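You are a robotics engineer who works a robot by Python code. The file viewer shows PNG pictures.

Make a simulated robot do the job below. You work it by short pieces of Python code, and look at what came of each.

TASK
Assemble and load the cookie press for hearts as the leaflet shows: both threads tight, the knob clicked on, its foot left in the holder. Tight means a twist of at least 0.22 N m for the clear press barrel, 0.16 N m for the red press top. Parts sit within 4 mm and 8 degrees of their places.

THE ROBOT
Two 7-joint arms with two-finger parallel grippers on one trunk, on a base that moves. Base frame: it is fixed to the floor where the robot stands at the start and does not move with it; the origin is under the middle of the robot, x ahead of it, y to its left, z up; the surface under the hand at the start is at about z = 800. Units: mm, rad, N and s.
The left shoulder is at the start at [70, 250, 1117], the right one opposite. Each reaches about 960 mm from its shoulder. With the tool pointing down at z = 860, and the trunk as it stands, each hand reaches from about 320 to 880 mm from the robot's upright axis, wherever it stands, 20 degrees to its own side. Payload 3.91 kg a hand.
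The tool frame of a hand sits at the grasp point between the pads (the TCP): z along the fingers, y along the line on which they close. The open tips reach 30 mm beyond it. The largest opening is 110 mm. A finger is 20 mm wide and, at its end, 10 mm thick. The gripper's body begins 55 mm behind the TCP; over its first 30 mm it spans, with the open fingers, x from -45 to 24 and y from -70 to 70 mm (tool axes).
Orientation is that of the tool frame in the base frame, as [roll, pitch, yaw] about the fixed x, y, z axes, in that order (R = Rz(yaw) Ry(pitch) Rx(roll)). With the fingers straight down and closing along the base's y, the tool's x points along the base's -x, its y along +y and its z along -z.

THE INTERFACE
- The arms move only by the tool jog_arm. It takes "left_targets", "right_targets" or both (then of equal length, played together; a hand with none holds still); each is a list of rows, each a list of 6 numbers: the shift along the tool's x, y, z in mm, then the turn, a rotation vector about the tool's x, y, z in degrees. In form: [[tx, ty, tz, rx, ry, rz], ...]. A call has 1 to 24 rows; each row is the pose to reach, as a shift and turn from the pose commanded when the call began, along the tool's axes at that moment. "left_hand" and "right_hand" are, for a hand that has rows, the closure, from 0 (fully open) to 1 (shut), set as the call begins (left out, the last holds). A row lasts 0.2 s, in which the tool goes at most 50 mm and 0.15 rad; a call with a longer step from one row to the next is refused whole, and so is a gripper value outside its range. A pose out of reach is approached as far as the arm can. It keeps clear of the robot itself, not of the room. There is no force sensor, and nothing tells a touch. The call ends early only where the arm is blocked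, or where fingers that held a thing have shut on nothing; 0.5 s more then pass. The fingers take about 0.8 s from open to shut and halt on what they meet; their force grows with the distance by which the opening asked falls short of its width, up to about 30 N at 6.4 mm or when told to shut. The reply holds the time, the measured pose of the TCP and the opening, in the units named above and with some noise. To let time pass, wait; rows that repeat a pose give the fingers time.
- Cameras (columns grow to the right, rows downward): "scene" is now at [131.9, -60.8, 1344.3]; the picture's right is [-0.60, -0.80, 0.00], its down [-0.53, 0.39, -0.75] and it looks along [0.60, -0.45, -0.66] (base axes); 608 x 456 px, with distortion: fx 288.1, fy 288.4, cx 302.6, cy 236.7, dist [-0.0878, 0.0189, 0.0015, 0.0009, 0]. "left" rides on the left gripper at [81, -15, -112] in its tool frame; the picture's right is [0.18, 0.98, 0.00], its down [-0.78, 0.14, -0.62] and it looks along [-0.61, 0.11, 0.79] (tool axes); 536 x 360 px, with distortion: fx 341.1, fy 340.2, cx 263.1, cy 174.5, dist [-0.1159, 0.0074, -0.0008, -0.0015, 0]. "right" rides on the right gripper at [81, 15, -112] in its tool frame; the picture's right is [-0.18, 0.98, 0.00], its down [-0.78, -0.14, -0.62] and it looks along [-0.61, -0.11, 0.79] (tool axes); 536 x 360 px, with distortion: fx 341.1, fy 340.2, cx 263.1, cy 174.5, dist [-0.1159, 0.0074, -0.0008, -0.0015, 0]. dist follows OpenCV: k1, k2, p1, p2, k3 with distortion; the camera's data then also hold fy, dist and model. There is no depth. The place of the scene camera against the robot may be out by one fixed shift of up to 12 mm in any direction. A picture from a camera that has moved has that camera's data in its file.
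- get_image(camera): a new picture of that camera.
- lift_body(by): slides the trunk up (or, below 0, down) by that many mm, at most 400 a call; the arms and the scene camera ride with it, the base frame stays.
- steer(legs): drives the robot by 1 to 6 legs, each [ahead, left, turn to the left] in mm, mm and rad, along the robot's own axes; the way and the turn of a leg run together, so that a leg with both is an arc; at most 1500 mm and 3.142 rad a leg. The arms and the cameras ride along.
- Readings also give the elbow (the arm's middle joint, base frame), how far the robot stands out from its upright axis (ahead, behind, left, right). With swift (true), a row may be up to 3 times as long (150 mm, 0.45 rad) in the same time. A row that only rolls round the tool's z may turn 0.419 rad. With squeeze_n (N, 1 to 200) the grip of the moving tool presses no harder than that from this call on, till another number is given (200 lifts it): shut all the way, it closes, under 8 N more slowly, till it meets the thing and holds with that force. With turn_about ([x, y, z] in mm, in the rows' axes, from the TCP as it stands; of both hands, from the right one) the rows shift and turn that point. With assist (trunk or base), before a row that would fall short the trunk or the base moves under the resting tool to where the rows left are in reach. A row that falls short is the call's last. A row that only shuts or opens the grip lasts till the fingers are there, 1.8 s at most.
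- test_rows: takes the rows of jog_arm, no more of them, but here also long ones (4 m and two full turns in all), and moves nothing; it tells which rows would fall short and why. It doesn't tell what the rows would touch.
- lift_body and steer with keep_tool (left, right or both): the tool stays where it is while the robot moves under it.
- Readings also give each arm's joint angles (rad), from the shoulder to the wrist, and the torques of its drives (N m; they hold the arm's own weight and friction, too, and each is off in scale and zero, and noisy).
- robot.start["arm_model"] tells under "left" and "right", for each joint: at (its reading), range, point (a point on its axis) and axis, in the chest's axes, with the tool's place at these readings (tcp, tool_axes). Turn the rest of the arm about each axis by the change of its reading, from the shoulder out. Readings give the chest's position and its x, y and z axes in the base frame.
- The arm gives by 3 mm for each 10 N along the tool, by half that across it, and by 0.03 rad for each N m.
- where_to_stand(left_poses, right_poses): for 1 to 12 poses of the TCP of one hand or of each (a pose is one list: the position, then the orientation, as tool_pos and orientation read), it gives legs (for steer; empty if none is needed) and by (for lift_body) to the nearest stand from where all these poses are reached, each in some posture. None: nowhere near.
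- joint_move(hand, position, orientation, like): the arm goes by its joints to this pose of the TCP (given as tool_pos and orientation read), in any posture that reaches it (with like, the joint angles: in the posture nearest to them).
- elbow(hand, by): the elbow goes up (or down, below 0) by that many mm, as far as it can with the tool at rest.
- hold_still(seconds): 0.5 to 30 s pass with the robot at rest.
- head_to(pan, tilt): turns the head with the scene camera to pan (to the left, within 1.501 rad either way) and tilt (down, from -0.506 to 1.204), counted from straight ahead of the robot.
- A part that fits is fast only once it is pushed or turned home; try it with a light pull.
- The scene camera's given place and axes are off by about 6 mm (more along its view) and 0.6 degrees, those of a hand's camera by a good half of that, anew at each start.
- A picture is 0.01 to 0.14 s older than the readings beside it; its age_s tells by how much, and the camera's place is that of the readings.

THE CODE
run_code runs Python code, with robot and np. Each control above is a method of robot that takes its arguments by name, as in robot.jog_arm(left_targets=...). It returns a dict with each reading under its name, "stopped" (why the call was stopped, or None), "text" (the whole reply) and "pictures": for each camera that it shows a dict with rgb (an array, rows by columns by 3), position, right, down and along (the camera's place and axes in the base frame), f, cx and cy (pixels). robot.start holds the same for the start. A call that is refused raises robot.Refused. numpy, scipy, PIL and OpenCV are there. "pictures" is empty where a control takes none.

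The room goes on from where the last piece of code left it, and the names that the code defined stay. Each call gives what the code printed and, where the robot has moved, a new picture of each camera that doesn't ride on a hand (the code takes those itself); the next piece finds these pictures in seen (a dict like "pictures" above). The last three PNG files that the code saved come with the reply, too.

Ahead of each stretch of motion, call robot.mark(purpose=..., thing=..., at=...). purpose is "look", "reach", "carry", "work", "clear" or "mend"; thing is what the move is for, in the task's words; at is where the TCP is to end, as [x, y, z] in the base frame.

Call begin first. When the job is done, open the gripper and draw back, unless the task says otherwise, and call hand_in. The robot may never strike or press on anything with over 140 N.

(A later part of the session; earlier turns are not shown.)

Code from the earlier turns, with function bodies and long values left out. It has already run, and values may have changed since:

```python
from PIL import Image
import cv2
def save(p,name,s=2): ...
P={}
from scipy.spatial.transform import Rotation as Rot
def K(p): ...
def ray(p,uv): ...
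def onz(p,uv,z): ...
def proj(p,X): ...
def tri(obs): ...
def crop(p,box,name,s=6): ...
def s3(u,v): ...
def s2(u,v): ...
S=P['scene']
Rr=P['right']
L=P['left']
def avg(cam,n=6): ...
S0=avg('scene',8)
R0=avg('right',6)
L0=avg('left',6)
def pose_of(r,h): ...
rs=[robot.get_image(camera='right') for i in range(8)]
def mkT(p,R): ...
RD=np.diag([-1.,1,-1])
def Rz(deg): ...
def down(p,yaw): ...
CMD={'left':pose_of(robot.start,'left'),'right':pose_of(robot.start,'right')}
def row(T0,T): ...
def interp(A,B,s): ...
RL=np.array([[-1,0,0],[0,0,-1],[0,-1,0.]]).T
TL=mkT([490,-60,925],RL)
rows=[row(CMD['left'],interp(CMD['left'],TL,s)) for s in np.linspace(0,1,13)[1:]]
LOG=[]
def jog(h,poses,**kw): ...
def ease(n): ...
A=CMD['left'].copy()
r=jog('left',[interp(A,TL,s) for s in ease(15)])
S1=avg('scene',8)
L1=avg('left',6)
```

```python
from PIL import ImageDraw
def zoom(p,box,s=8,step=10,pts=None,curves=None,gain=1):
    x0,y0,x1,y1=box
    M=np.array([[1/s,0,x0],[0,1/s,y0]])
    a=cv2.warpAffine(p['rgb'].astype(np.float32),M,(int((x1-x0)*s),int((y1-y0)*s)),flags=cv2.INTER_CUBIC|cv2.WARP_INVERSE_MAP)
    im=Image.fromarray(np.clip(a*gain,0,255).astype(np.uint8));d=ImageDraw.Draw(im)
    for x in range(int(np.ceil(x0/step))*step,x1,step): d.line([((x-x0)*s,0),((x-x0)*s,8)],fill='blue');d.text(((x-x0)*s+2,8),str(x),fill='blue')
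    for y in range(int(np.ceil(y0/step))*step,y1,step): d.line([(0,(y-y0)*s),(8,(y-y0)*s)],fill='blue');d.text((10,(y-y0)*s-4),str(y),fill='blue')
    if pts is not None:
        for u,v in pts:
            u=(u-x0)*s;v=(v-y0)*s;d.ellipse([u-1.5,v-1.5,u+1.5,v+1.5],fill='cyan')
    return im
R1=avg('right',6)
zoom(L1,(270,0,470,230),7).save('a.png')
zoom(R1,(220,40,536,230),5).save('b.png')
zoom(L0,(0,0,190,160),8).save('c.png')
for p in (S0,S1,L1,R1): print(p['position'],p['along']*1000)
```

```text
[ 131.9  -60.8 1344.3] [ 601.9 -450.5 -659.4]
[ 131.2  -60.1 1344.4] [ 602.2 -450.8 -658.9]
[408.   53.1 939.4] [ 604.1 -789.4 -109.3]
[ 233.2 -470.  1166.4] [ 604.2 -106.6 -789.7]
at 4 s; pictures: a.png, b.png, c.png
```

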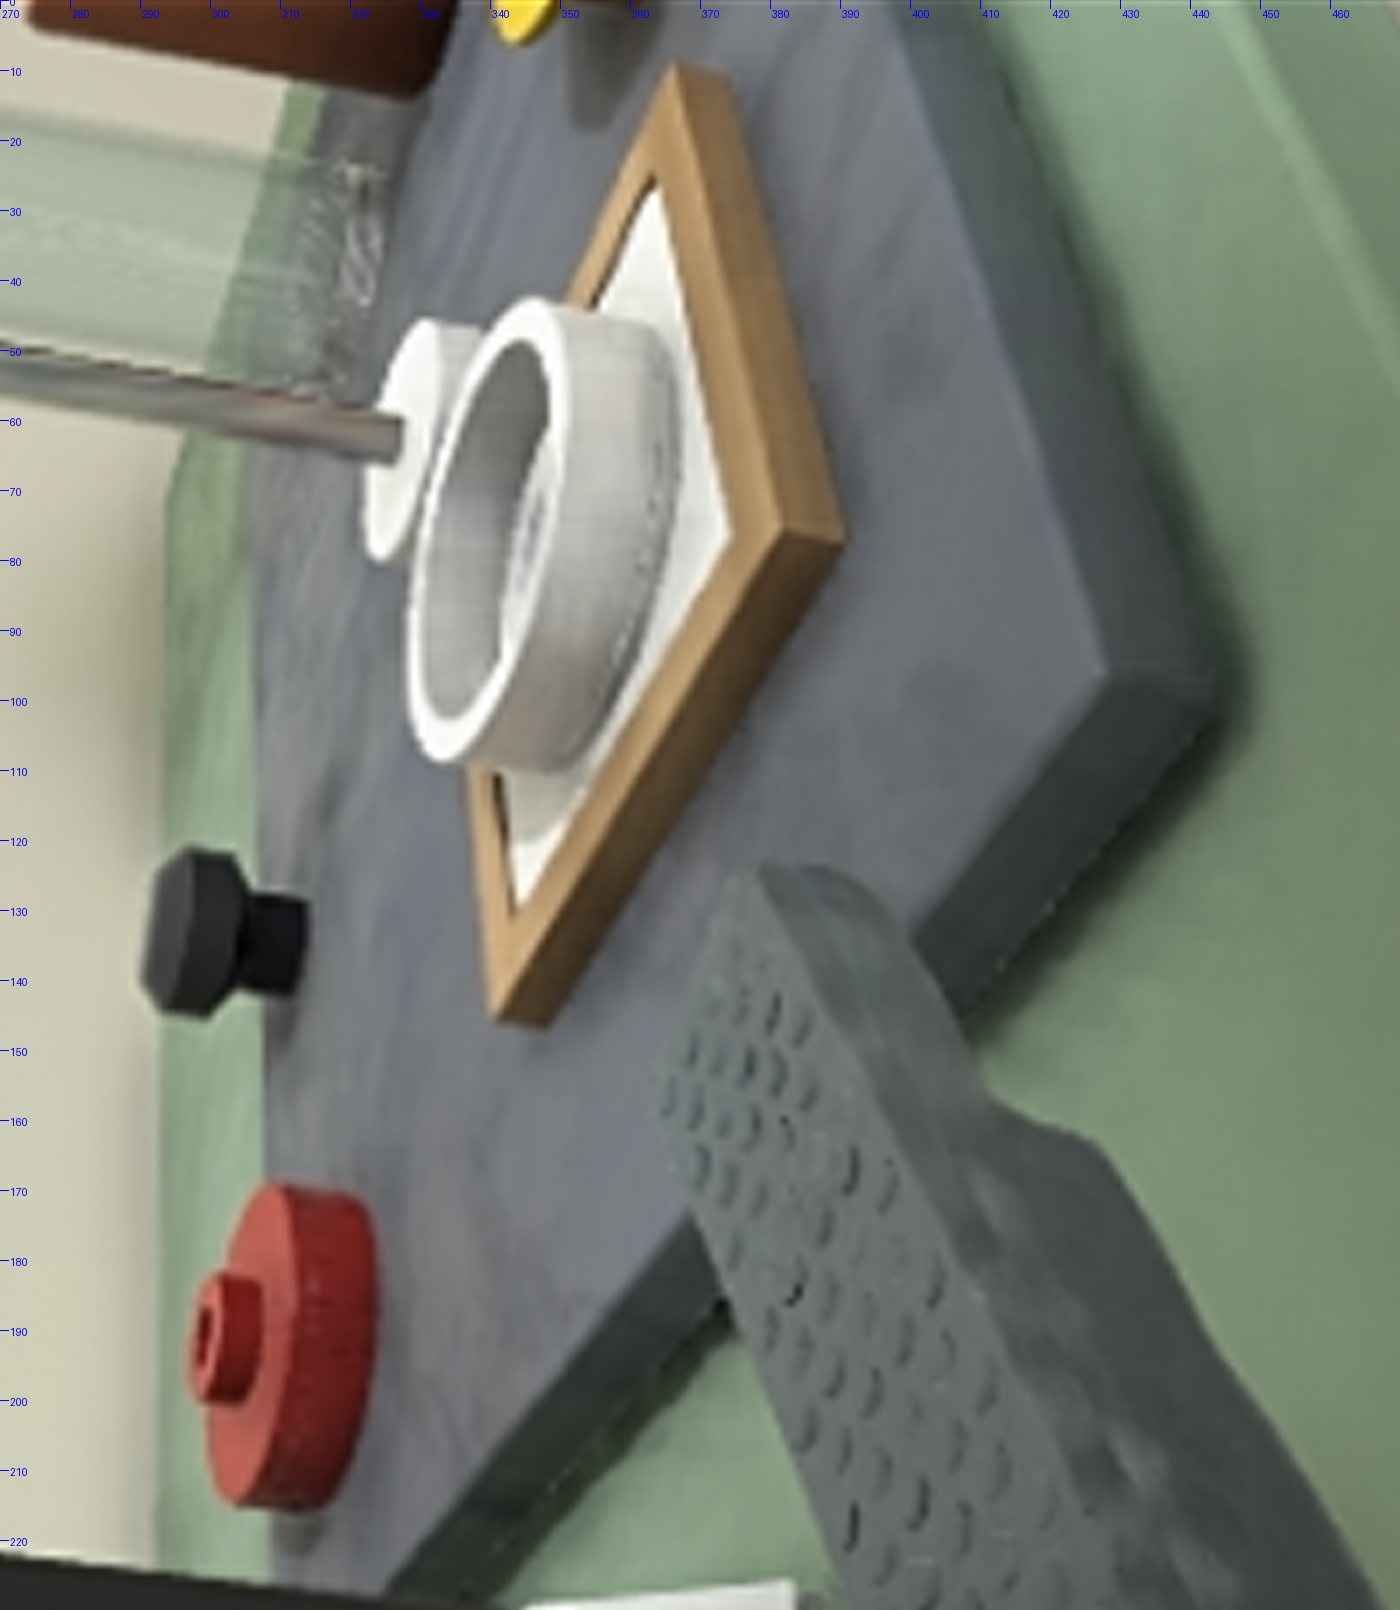

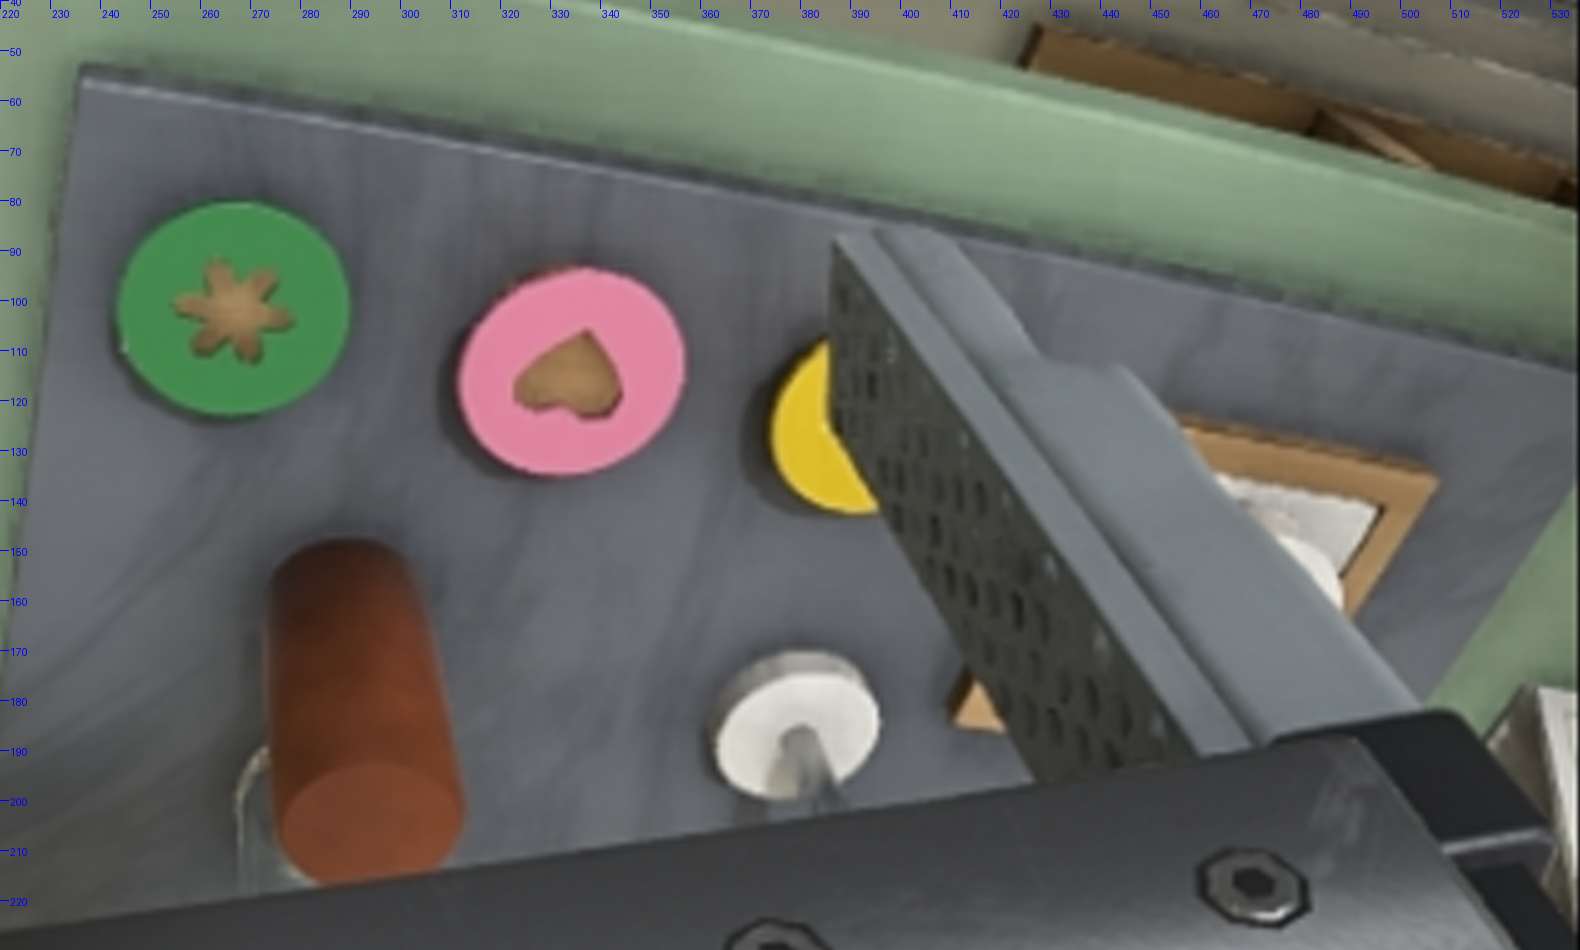

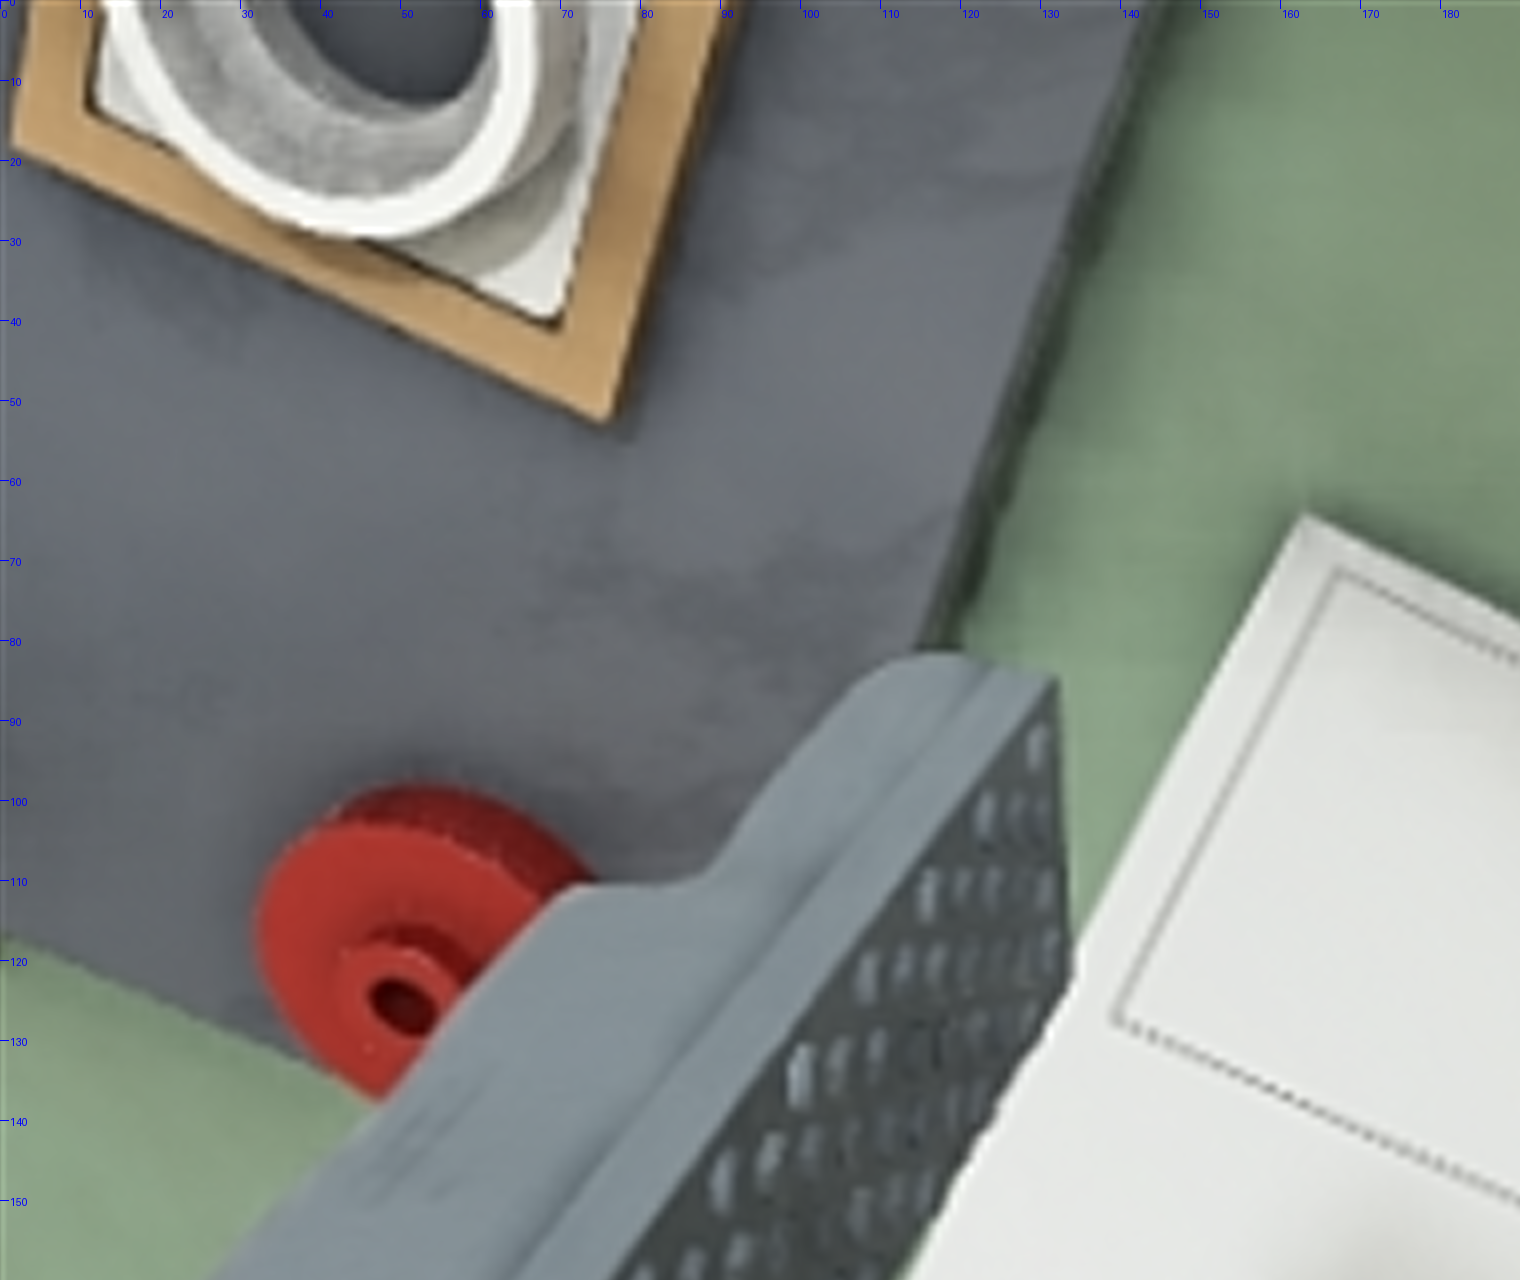

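```python
zoom(S1,(220,170,480,330),7).save('a.png')
zoom(R1,(60,70,520,290),4).save('b.png')
zoom(L1,(100,0,340,140),7).save('c.png')
for h,p,r in (('right',R0,robot.start),('left',L0,robot.start)):
    T=pose_of(r,h)
    Rc=np.array([p['right'],p['down'],p['along']]).T
    print(h,T[:3,:3].T@(p['position']-T[:3,3]),(T[:3,:3].T@Rc).T.round(4).tolist())
    for x in (10,-10):
        for y in (-55,55):
            print(x,y,proj(p,(T@[x,y,30,1])[:3]))
```

```text
right [  81.23   14.63 -112.41] [[-0.1771, 0.9842, -0.0011], [-0.775, -0.1402, -0.6163], [-0.6066, -0.1083, 0.7875]]
10 -55 [[147.34 127.54]]
10 55 [[378.36  90.2 ]]
-10 -55 [[161.68 160.41]]
-10 55 [[377.66 127.85]]
left [  81.51  -14.79 -110.81] [[0.1783, 0.984, -0.001], [-0.7757, 0.1399, -0.6155], [-0.6055, 0.1105, 0.7882]]
10 -55 [[145.9   92.46]]
10 55 [[378.55 130.18]]
-10 -55 [[146.72 130.34]]
-10 55 [[364.19 163.03]]
at 4 s; pictures: a.png, b.png, c.png
```

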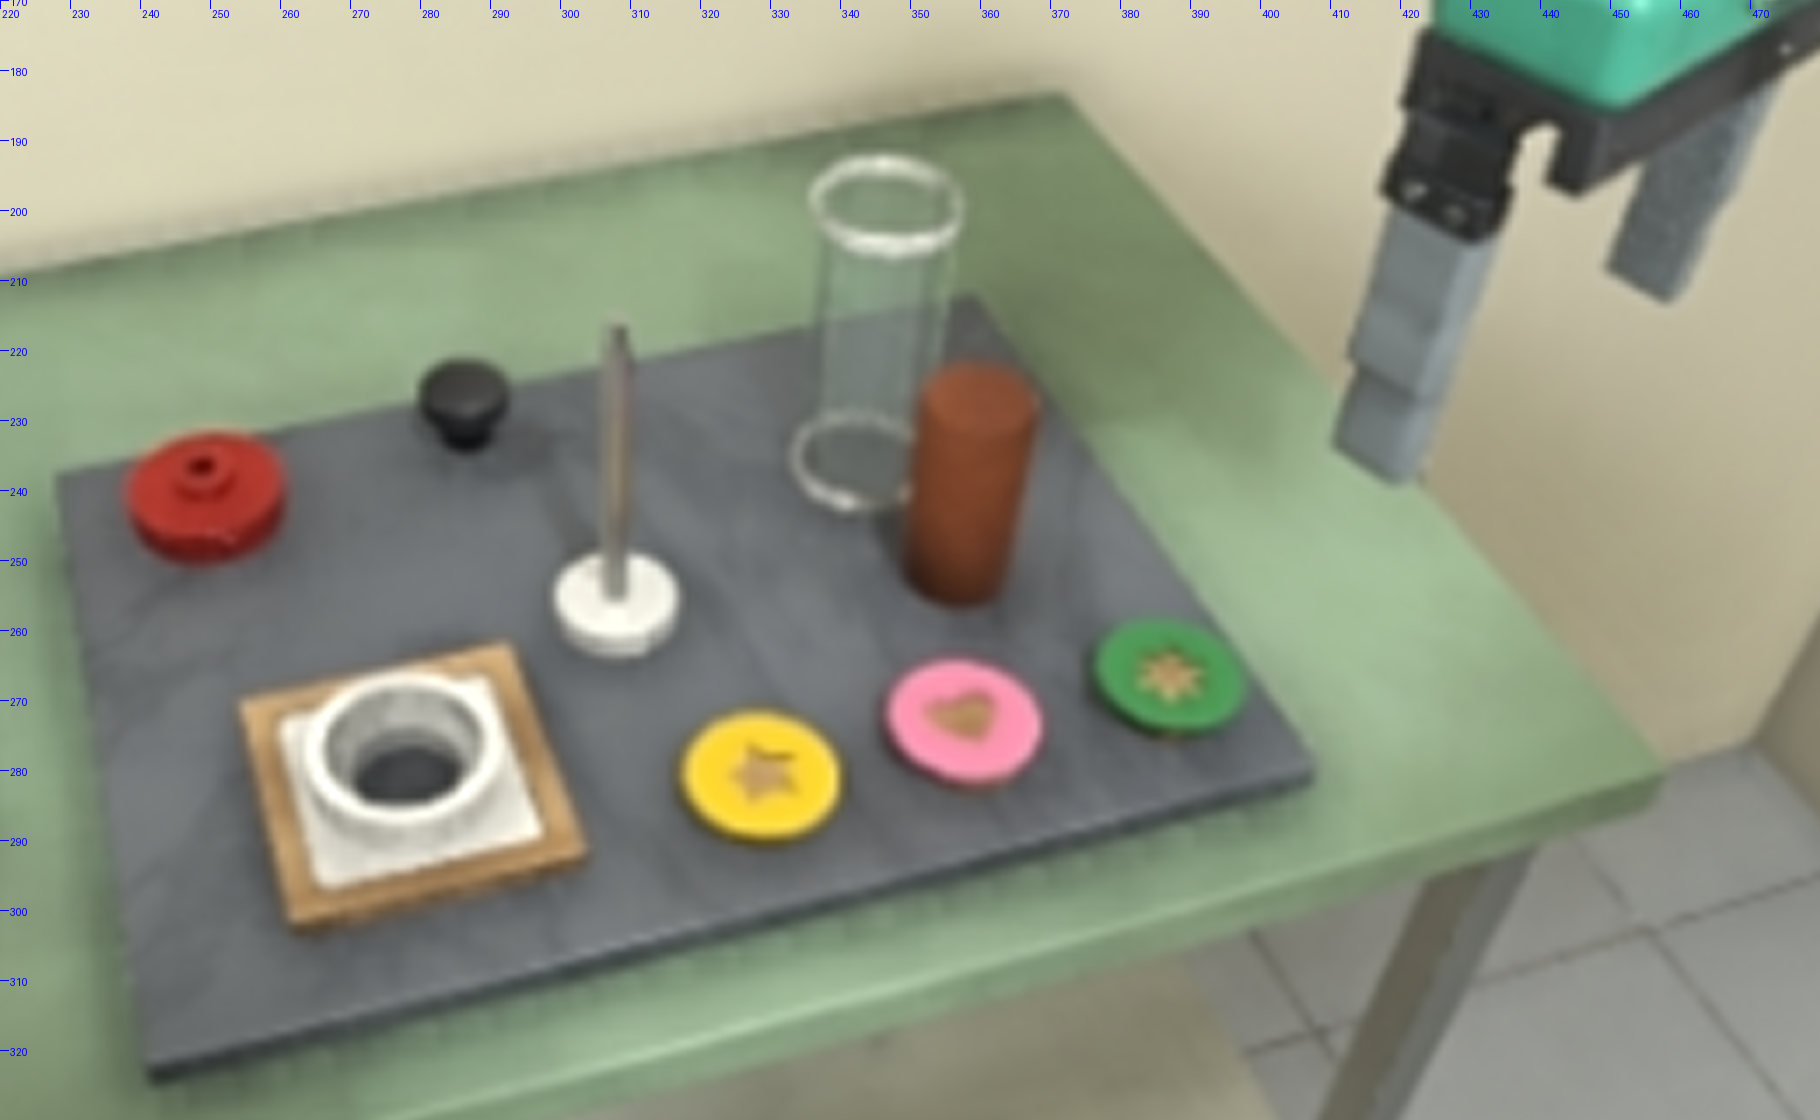

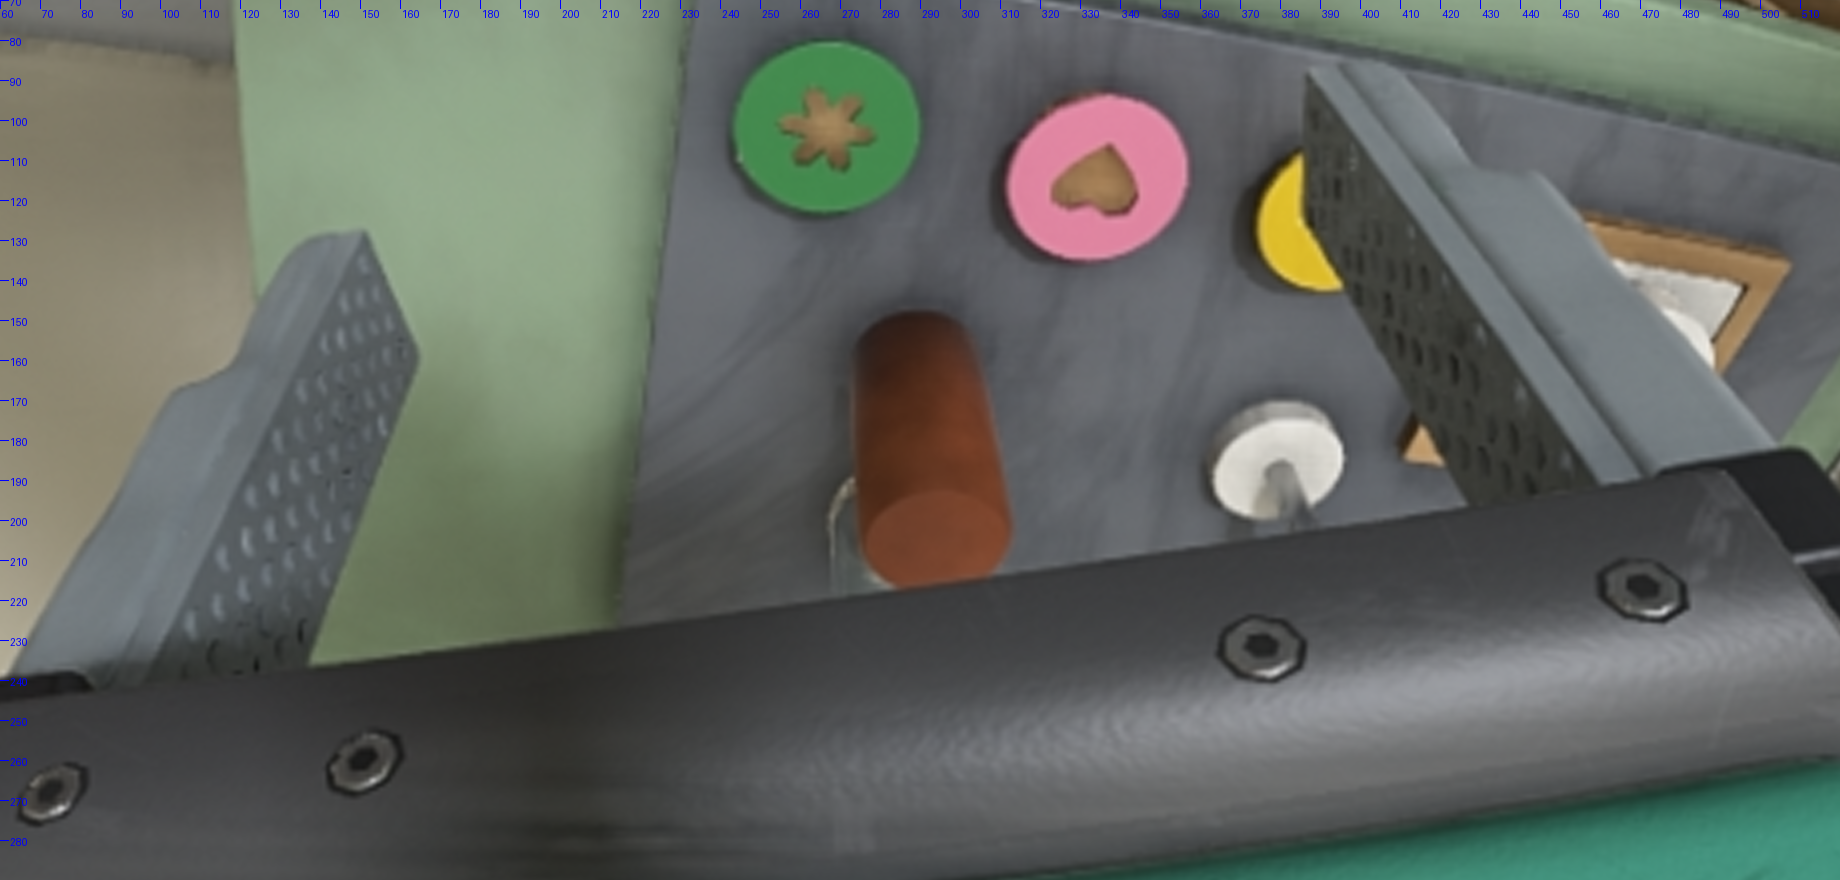

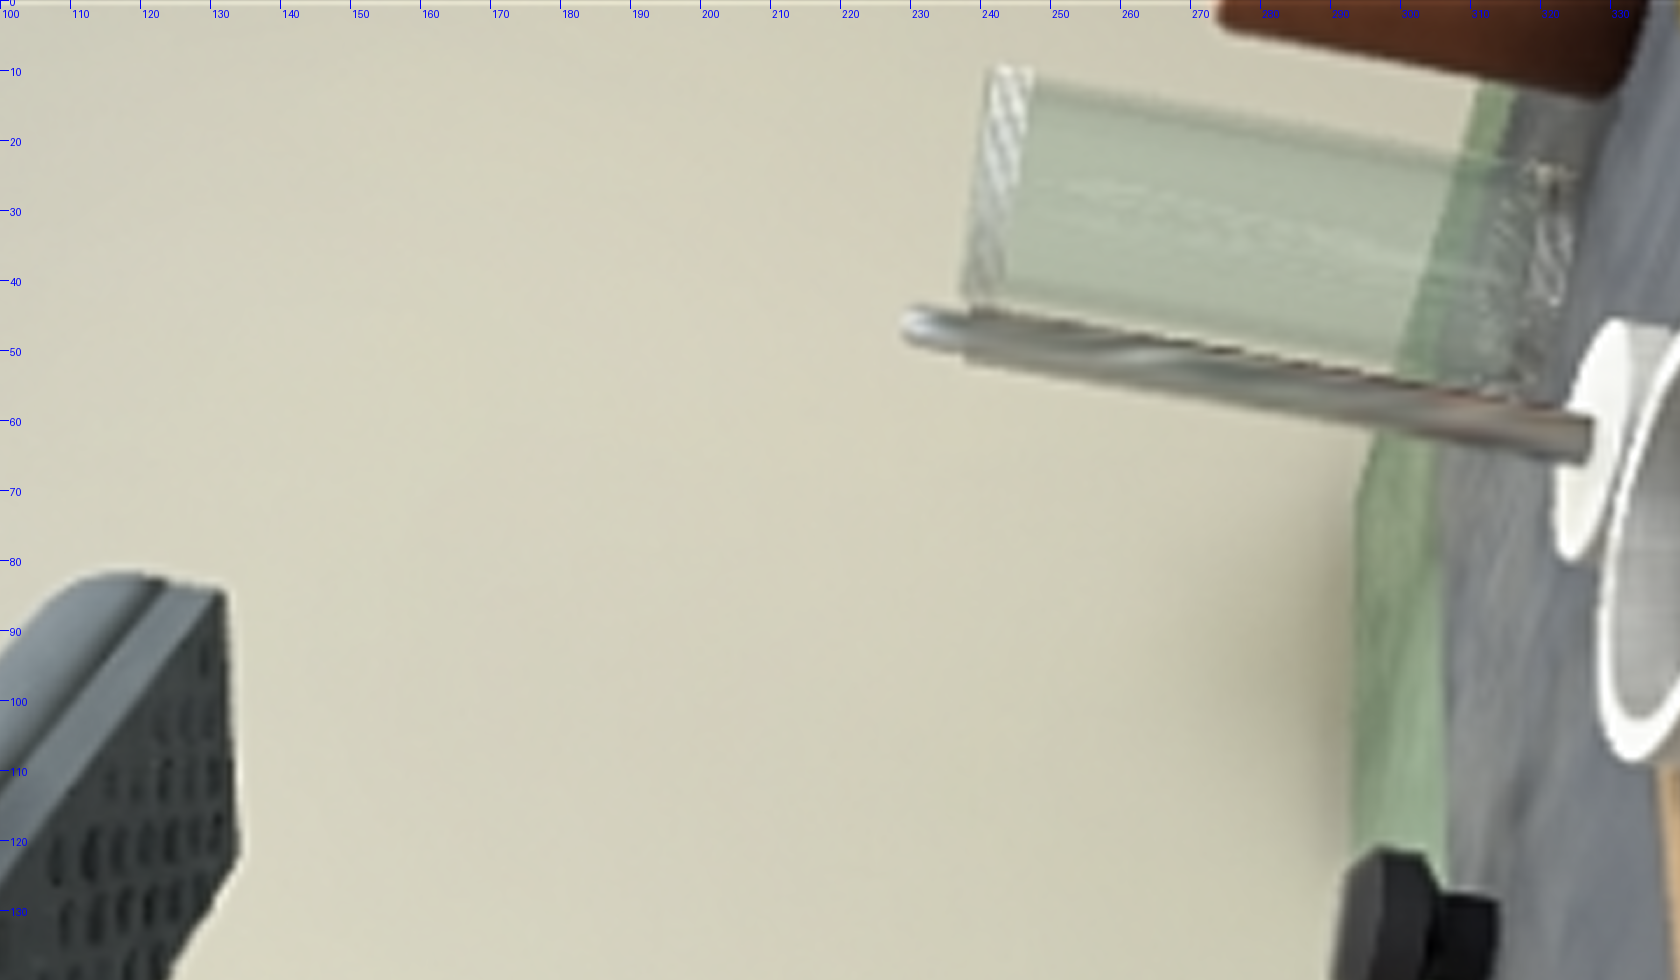

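```python
from scipy.optimize import least_squares
def camT(p):
    R=np.array([p['right'],p['down'],p['along']]).T
    U,_,Vt=np.linalg.svd(R); return mkT(p['position'],U@Vt)
def dT(v): return mkT(v[:3],Rot.from_rotvec(np.radians(v[3:6])).as_matrix())
def withT(p,T):
    q=dict(p);q['position']=T[:3,3];q['right'],q['down'],q['along']=T[:3,:3].T;return q
def projT(p,T,X):
    c=(np.atleast_2d(X)-T[:3,3])@T[:3,:3]
    x=c[:,0]/c[:,2];y=c[:,1]/c[:,2];r2=x*x+y*y;k1,k2,p1,p2,k3=p['dist']
    g=1+k1*r2+k2*r2*r2
    return np.c_[p['f']*(x*g+2*p1*x*y+p2*(r2+2*x*x))+p['cx'],p['fy']*(y*g+p1*(r2+2*y*y)+2*p2*x*y)+p['cy']]
MOUNT={'right':camT(dict(position=[81.2,14.7,-112],right=[-0.1777,0.9841,0],down=[-0.7752,-0.14,-0.616],along=[-0.6062,-0.1095,0.7877])),
       'left':camT(dict(position=[81.2,-14.7,-112],right=[0.1777,0.9841,0],down=[-0.7752,0.14,-0.616],along=[-0.6062,0.1095,0.7877]))}
V={'S1':('scene',S1),'L0':('left',L0),'L1':('left',L1),'R1':('right',R1)}
def Z(x0,y0,s): return lambda u,v:(x0+u/s,y0+v/s)
OBS=[]
def add(v,z,sig=0.4,**kw):
    for k,uv in kw.items(): OBS.append((v,k,np.array(z(*uv)),sig))
add('L1',Z(270,0,7),H_fr=(676,64),H_fl=(781,530),H_bl=(493,1021),B_fl=(845,540),B_bl=(546,1029),B_fr=(726,73),red=(205,1333))
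add('L1',Z(270,0,7),1,M_fl=(1108,672),knob=(160,925),plc=(403,440))
add('L1',Z(100,0,7),0.6,rod=(900,322),bar=(974,182))
add('L0',Z(0,0,8),H_bl=(609,425),H_br=(10,149),red=(402,1006))
add('R1',Z(220,40,5),H_fl=(1438,481),H_br=(953,725))
add('R1',Z(220,40,5),.7,green=(234,310),pink=(571,373),dough=(372,828),plc=(798,735),M_fr=(82,80))
add('S1',Z(220,170,7),H_bl=(240,703),H_br=(508,643),H_fr=(587,850),H_fl=(291,922),red=(201,466))
add('S1',Z(220,170,7),.7,M_fl=(150,1070),M_fr=(1313,768),M_bl=(55,475),M_br=(972,293),knob=(464,385),rod=(618,320),plc=(616,596),dough=(980,398),green=(1169,673),pink=(964,718),yellow=(761,772),bar=(887,200))
FOBS=[('left',1,-1,(132.2,84.6)),('left',-1,-1,(134.3,122)),('left',1,1,(376.4,123.6)),('left',-1,1,(363.6,158))]
z=Z(60,70,4); FOBS+=[('right',1,-1,z(364,231)),('right',-1,-1,z(420,355)),('right',1,1,z(1308,70)),('right',-1,1,z(1303,220))]
PAR=dict(c_scene=np.zeros(6),c_left=np.zeros(6),c_right=np.zeros(6),hold=np.array([530,-280,-20,100,810.]),mat=np.array([540,-400,-20,290,400,800.]),fing=np.array([9.7,30.]),
 red=np.array([690,-300,825.]),knob=np.array([670,-400,830.]),pl=np.array([550,-390,812,950.]),bar=np.array([560,-520,940.]),dough=np.array([480,-500,900.]),green=np.array([390,-520,820.]),pink=np.array([420,-450,820.]),yellow=np.array([450,-380,820.]))
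SG=dict(fl=(-1,1),fr=(-1,-1),bl=(1,1),br=(1,-1))
def point(Q,k):
    if k[:2] in('H_','B_'):
        h=Q['hold'];s=SG[k[2:]];return np.array([h[0],h[1],h[4] if k[0]=='H' else Q['mat'][5]])+Rz(h[2])@[s[0]*h[3]/2,s[1]*h[3]/2,0]
    if k[:2]=='M_':
        h=Q['mat'];s=SG[k[2:]];return np.array([h[0],h[1],h[5]])+Rz(h[2])@[s[0]*h[3]/2,s[1]*h[4]/2,0]
    if k=='plc': return Q['pl'][:3]
    if k=='rod': return Q['pl'][[0,1,3]]
    return Q[k][:3]
def viewT(Q,v):
    c,p=V[v]; return camT(p)@dT(Q.get('v_'+v,np.zeros(6)))@dT(Q['c_'+c])
EXTRA=[]
def resid(Q,verbose=False):
    out=[];Ts={v:viewT(Q,v) for v in V}
    for v,k,uv,s in OBS:
        e=projT(V[v][1],Ts[v],point(Q,k))[0]-uv; out.append(e/s)
        if verbose and np.abs(e/s).max()>1.3: print(v,k,e)
    for c,sx,sy,uv in FOBS:
        e=projT(P[c],MOUNT[c]@dT(Q['c_'+c]),np.array([sx*Q['fing'][0],sy*55,Q['fing'][1]]))[0]-uv; out.append(e/0.7)
        if verbose and np.abs(e).max()>.8: print(c,sx,sy,e)
    out.append((Q['fing']-[10,30])/[1,1.5])
    out.append(Q['c_scene']/[9,9,11,.6,.6,.6])
    for c in('left','right'): out.append(Q['c_'+c]/[3,3,4,.35,.35,.35])
    for v in V: out.append(Q['v_'+v]/[.5,.5,.5,.08,.08,.08])
    out.append(np.array([Q['green'][2]-Q['pink'][2],Q['yellow'][2]-Q['pink'][2]])/.2)
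    for f in EXTRA: out.append(f(Q,Ts))
    return np.concatenate(out)
def solve(show=True):
    for v in V: PAR.setdefault('v_'+v,np.zeros(6))
    ks=list(PAR);ix=np.cumsum([0]+[len(PAR[k]) for k in ks])
    un=lambda x:{k:x[ix[i]:ix[i+1]] for i,k in enumerate(ks)}
    s=least_squares(lambda x:resid(un(x)),np.concatenate([PAR[k] for k in ks]),loss='soft_l1',f_scale=2,x_scale='jac',max_nfev=30)
    PAR.update(un(s.x)); sd=un(np.sqrt(np.diag(np.linalg.pinv(s.jac.T@s.jac))))
    print('cost',s.cost,len(s.fun))
    if show:
        resid(PAR,True)
        for k in ks: print(k,PAR[k],'+-',sd[k])
solve()
def cal(p,c): return withT(p,camT(p)@dT(PAR['c_'+c]))
```

```text
cost 15.734888375008785 140
left -1 -1 [-0.01  0.86]
left -1 1 [-0.75 -1.17]
c_scene [-8.58 -4.52  2.91 -0.41 -0.29  0.26] +- [4.08 4.48 2.73 0.36 0.32 0.2 ]
c_left [ 3.67  2.33  6.63 -0.09 -0.11  0.15] +- [0.54 0.84 0.93 0.19 0.16 0.11]
c_right [-2.48  1.63  1.31 -0.16 -0.09  0.28] +- [0.71 1.09 0.97 0.23 0.22 0.14]
hold [ 524.2  -267.36  -19.98   95.55  823.96] +- [1.01 0.98 0.22 0.43 1.  ]
mat [ 544.55 -380.05  -20.1   277.97  398.56  816.11] +- [1.65 1.22 0.17 2.84 1.56 1.03]
fing [ 9.51 27.69] +- [0.15 1.14]
red [ 684.99 -280.83  839.43] +- [2.   1.26 1.39]
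knob [ 660.44 -384.    845.33] +- [3.09 3.23 2.23]
pl [ 546.35 -371.6   826.67  952.66] +- [1.42 1.23 1.47 1.2 ]
bar [ 552.07 -495.43  945.52] +- [2.13 3.16 1.55]
dough [ 486.29 -484.17  901.84] +- [2.53 1.15 2.62]
green [ 395.45 -496.83  832.93] +- [1.56 1.22 2.44]
pink [ 423.8  -426.37  832.93] +- [1.67 1.13 2.44]
yellow [ 448.35 -356.8   832.93] +- [2.53 2.33 2.45]
v_S1 [-0.02 -0.01  0.01 -0.01 -0.01  0.  ] +- [0.5  0.5  0.5  0.08 0.08 0.08]
v_L0 [-0.11 -0.1  -0.13  0.02 -0.04  0.01] +- [0.49 0.48 0.5  0.07 0.08 0.08]
v_L1 [ 0.1   0.11 -0.02 -0.03  0.02  0.04] +- [0.49 0.48 0.48 0.07 0.08 0.08]
v_R1 [ 0.05  0.07 -0.02 -0.01  0.01  0.  ] +- [0.5  0.49 0.49 0.08 0.08 0.08]
at 4 s; pictures: none, as the robot has not moved
```

```python
def yaw_of(T): 
    R=T[:3,:3]@RD; return np.degrees(np.arctan2(R[1,0],R[0,0]))
from scipy.interpolate import PchipInterpolator
YAW=[0.]
def path(wps,v=38,w=7.0,n=None):
    """smooth path through waypoints (x,y,z,yaw) from the commanded pose"""
    W=np.array([list(CMD['right'][:3,3])+[YAW[0]]]+[list(a) for a in wps],float)
    d=np.maximum(np.linalg.norm(np.diff(W[:,:3],axis=0),axis=1)/v,np.abs(np.diff(W[:,3]))/w)+1e-6
    t=np.r_[0,np.cumsum(d)];f=PchipInterpolator(t,W)
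    N=n or max(1,int(np.ceil(t[-1])))
    while True:
        X=f(ease(N)*t[-1]);D=np.diff(np.vstack([W[0],X]),axis=0)
        if np.linalg.norm(D[:,:3],axis=1).max()<49 and np.abs(D[:,3]).max()<8.4: return X
        N+=1
def go(wps,v=38,w=7.0,n=None,test=False,**kw):
    X=path(wps,v,w,n);poses=[down(x[:3],x[3]) for x in X]
    if test:
        print(X);print(robot.test_rows(right_targets=[row(CMD['right'],T) for T in poses])['text']);return
    r=jog('right',poses,**kw);YAW[0]=X[-1,3];return r
def cl(w): return 1-w/110
def look(tag,cams=('right','left'),n=6):
    for c in cams: IM[c[0].upper()+tag]=avg(c,n)
    POSE[tag]=pose_of(LOG[-1],'right')
IM={};POSE={}
X=path([(424,-426,912,110)])
t=robot.test_rows(right_targets=[row(CMD['right'],down(x[:3],x[3])) for x in X])['text'];print(t,len(X))
if t.startswith('every'):
    robot.mark(purpose='reach',thing='pink heart disc',at=[424,-426,860])
    r=go([(424,-426,912,110)],right_hand=cl(70))
    print(r['text'])
    look('2',('right','left','scene'));zoom(IM['R2'],(0,0,536,260),3).save('a.png')
```

```text
every row is in reach 17
right t 8.7 stopped None pos [ 424.4 -426.3  912.8] err [ 0.4 -0.3  0.8] rot err [ 0.02 -0.21  0.21] w 70.0
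   q [ 0.38  1.33 -0.29  2.19  1.44 -1.77 -1.24] tau [11.4  16.35  9.12  2.4  -0.03  0.12  0.24]
clock: 8.7
left_tool_pos: [488.3, -59.7, 925.5]
left_orientation: [-1.574, 0.002, 3.137]
left_width: 110.1
left_joint angles: [0.576, 0.475, -0.853, 1.925, -1.244, 0.668, -2.597]
left_joint torques: [17.18, 2.36, 7.33, 7.75, 0.61, -0.36, 0.0]
left_elbow: [276.6, 419.8, 821.0]
right_tool_pos: [424.4, -426.3, 912.8]
right_orientation: [-3.138, -0.001, -1.218]
right_width: 70.0
right_joint angles: [0.38, 1.33, -0.291, 2.185, 1.436, -1.775, -1.244]
right_joint torques: [11.4, 16.35, 9.12, 2.4, -0.03, 0.12, 0.24]
right_elbow: [127.7, -638.1, 1030.1]
right joints allow a turn about the tool's z of: [4.189, -1.745]
trunk travel left (down, up): [-552.0, 388.0]
robot x, y, heading: [-0.4, 0.6, -0.003]
stands out: [551.0, 290.0, 501.0, 720.0]
chest position: [3.4, -1.2, 1117.0]
chest axes: [[1.0, 0.0, -0.0028], [0.0, 1.0, 0.0012], [0.0028, -0.0012, 1.0]]
head pan, tilt: [-0.642, 0.717]
at 9 s; pictures: scene, a.png
```

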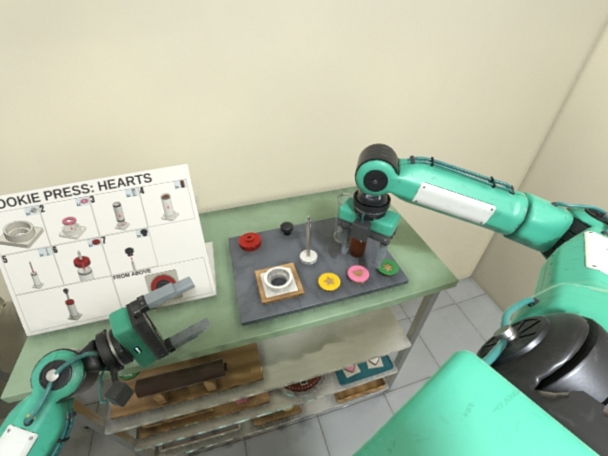

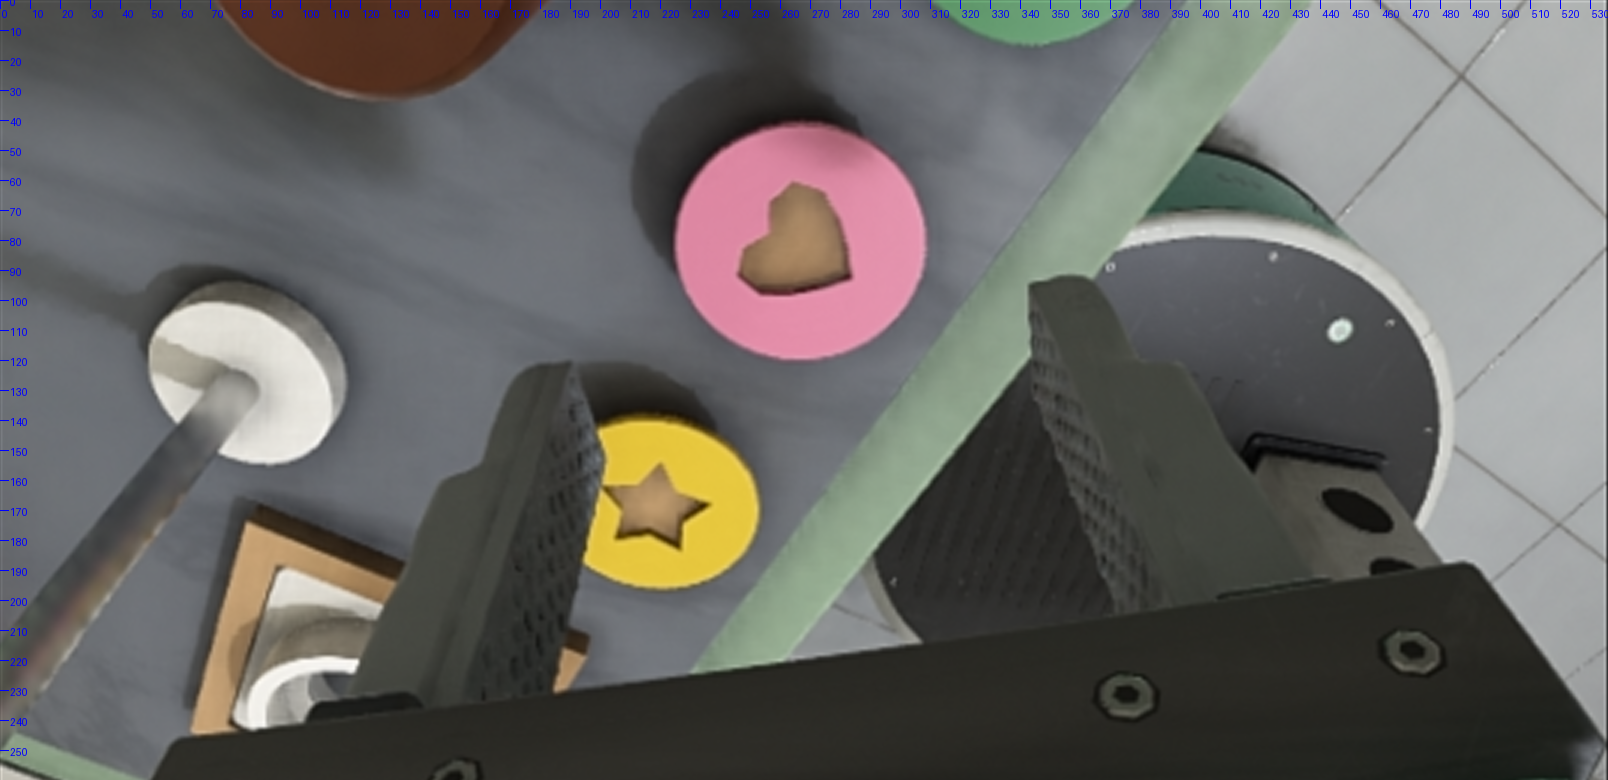

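```python
from scipy.ndimage import map_coordinates, gaussian_filter
def undist(p,uv):
    n=cv2.undistortPointsIter(np.array(uv,float).reshape(-1,1,2),K(p),np.array(p['dist'],float),None,None,(3,50,1e-9))[:,0]
    return np.c_[n,np.ones(len(n))]
def outline(p,c,score,rmax,angs=np.arange(0,360,10),rmin=5):
    """subpixel outer edge of a blob (score falls) along radial lines"""
    out=[];rr=np.arange(rmin,rmax,0.1)
    for a in np.radians(angs):
        f=map_coordinates(score,[c[1]+rr*np.sin(a),c[0]+rr*np.cos(a)],order=3,mode='nearest')
        g=gaussian_filter(f,5,order=1);i=np.argmin(g)
        out.append([c[0]+rr[i]*np.cos(a),c[1]+rr[i]*np.sin(a)])
    return np.array(out)
def sil(T,N,x,y,r,z0,z1):
    """px distance of rays from the outline of an upright cylinder"""
    d=N@T[:3,:3].T;o=T[:3,3]
    t0=(z0-o[2])/d[:,2];t1=(z1-o[2])/d[:,2]
    ts=((x-o[0])*d[:,0]+(y-o[1])*d[:,1])/(d[:,0]**2+d[:,1]**2)
    t=np.clip(ts,np.minimum(t0,t1),np.maximum(t0,t1))
    e=o[:2]+d[:,:2]*t[:,None]-[x,y];l=np.linalg.norm(e,axis=1);n=e/l[:,None]
    k=np.abs(d[:,2])/np.hypot(d[:,2],(n*d[:,:2]).sum(1))
    return (l-r)*k*340/t
def pinkscore(p): a=p['rgb'];return a[...,0]
V['R2']=('right',IM['R2'])
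e2=outline(IM['R2'],(267,80),pinkscore(IM['R2']),50,rmin=30)
e1=outline(R1,(334,114),pinkscore(R1),29,rmin=15,angs=np.arange(-70,220,10))
es=outline(S1,(357.7,272.7),pinkscore(S1),14,rmin=6.5,angs=np.arange(0,360,20))
NP={'R2':undist(IM['R2'],e2),'R1':undist(R1,e1),'S1':undist(S1,es)}
PAR['disc']=np.array([25,3.]);PAR['bias']=np.zeros(2)
def ex_pink(Q,Ts):
    p=Q['pink'];return np.concatenate([(sil(Ts[v],N,p[0],p[1],Q['disc'][0],p[2]-Q['disc'][1],p[2])-Q['bias'][int(v[0]=='S')])/.6 for v,N in NP.items()]+[[(Q['disc'][1]-3)/.7],Q['bias']/.2])
EXTRA.append(ex_pink)
zoom(IM['R2'],(30,85,270,255),7).save('a.png')
zoom(IM['R2'],(180,30,390,170),7,pts=e2).save('b.png')
zoom(IM['S2'],(310,215,420,295),12).save('c.png')
```

```text
at 9 s; pictures: a.png, b.png, c.png
```

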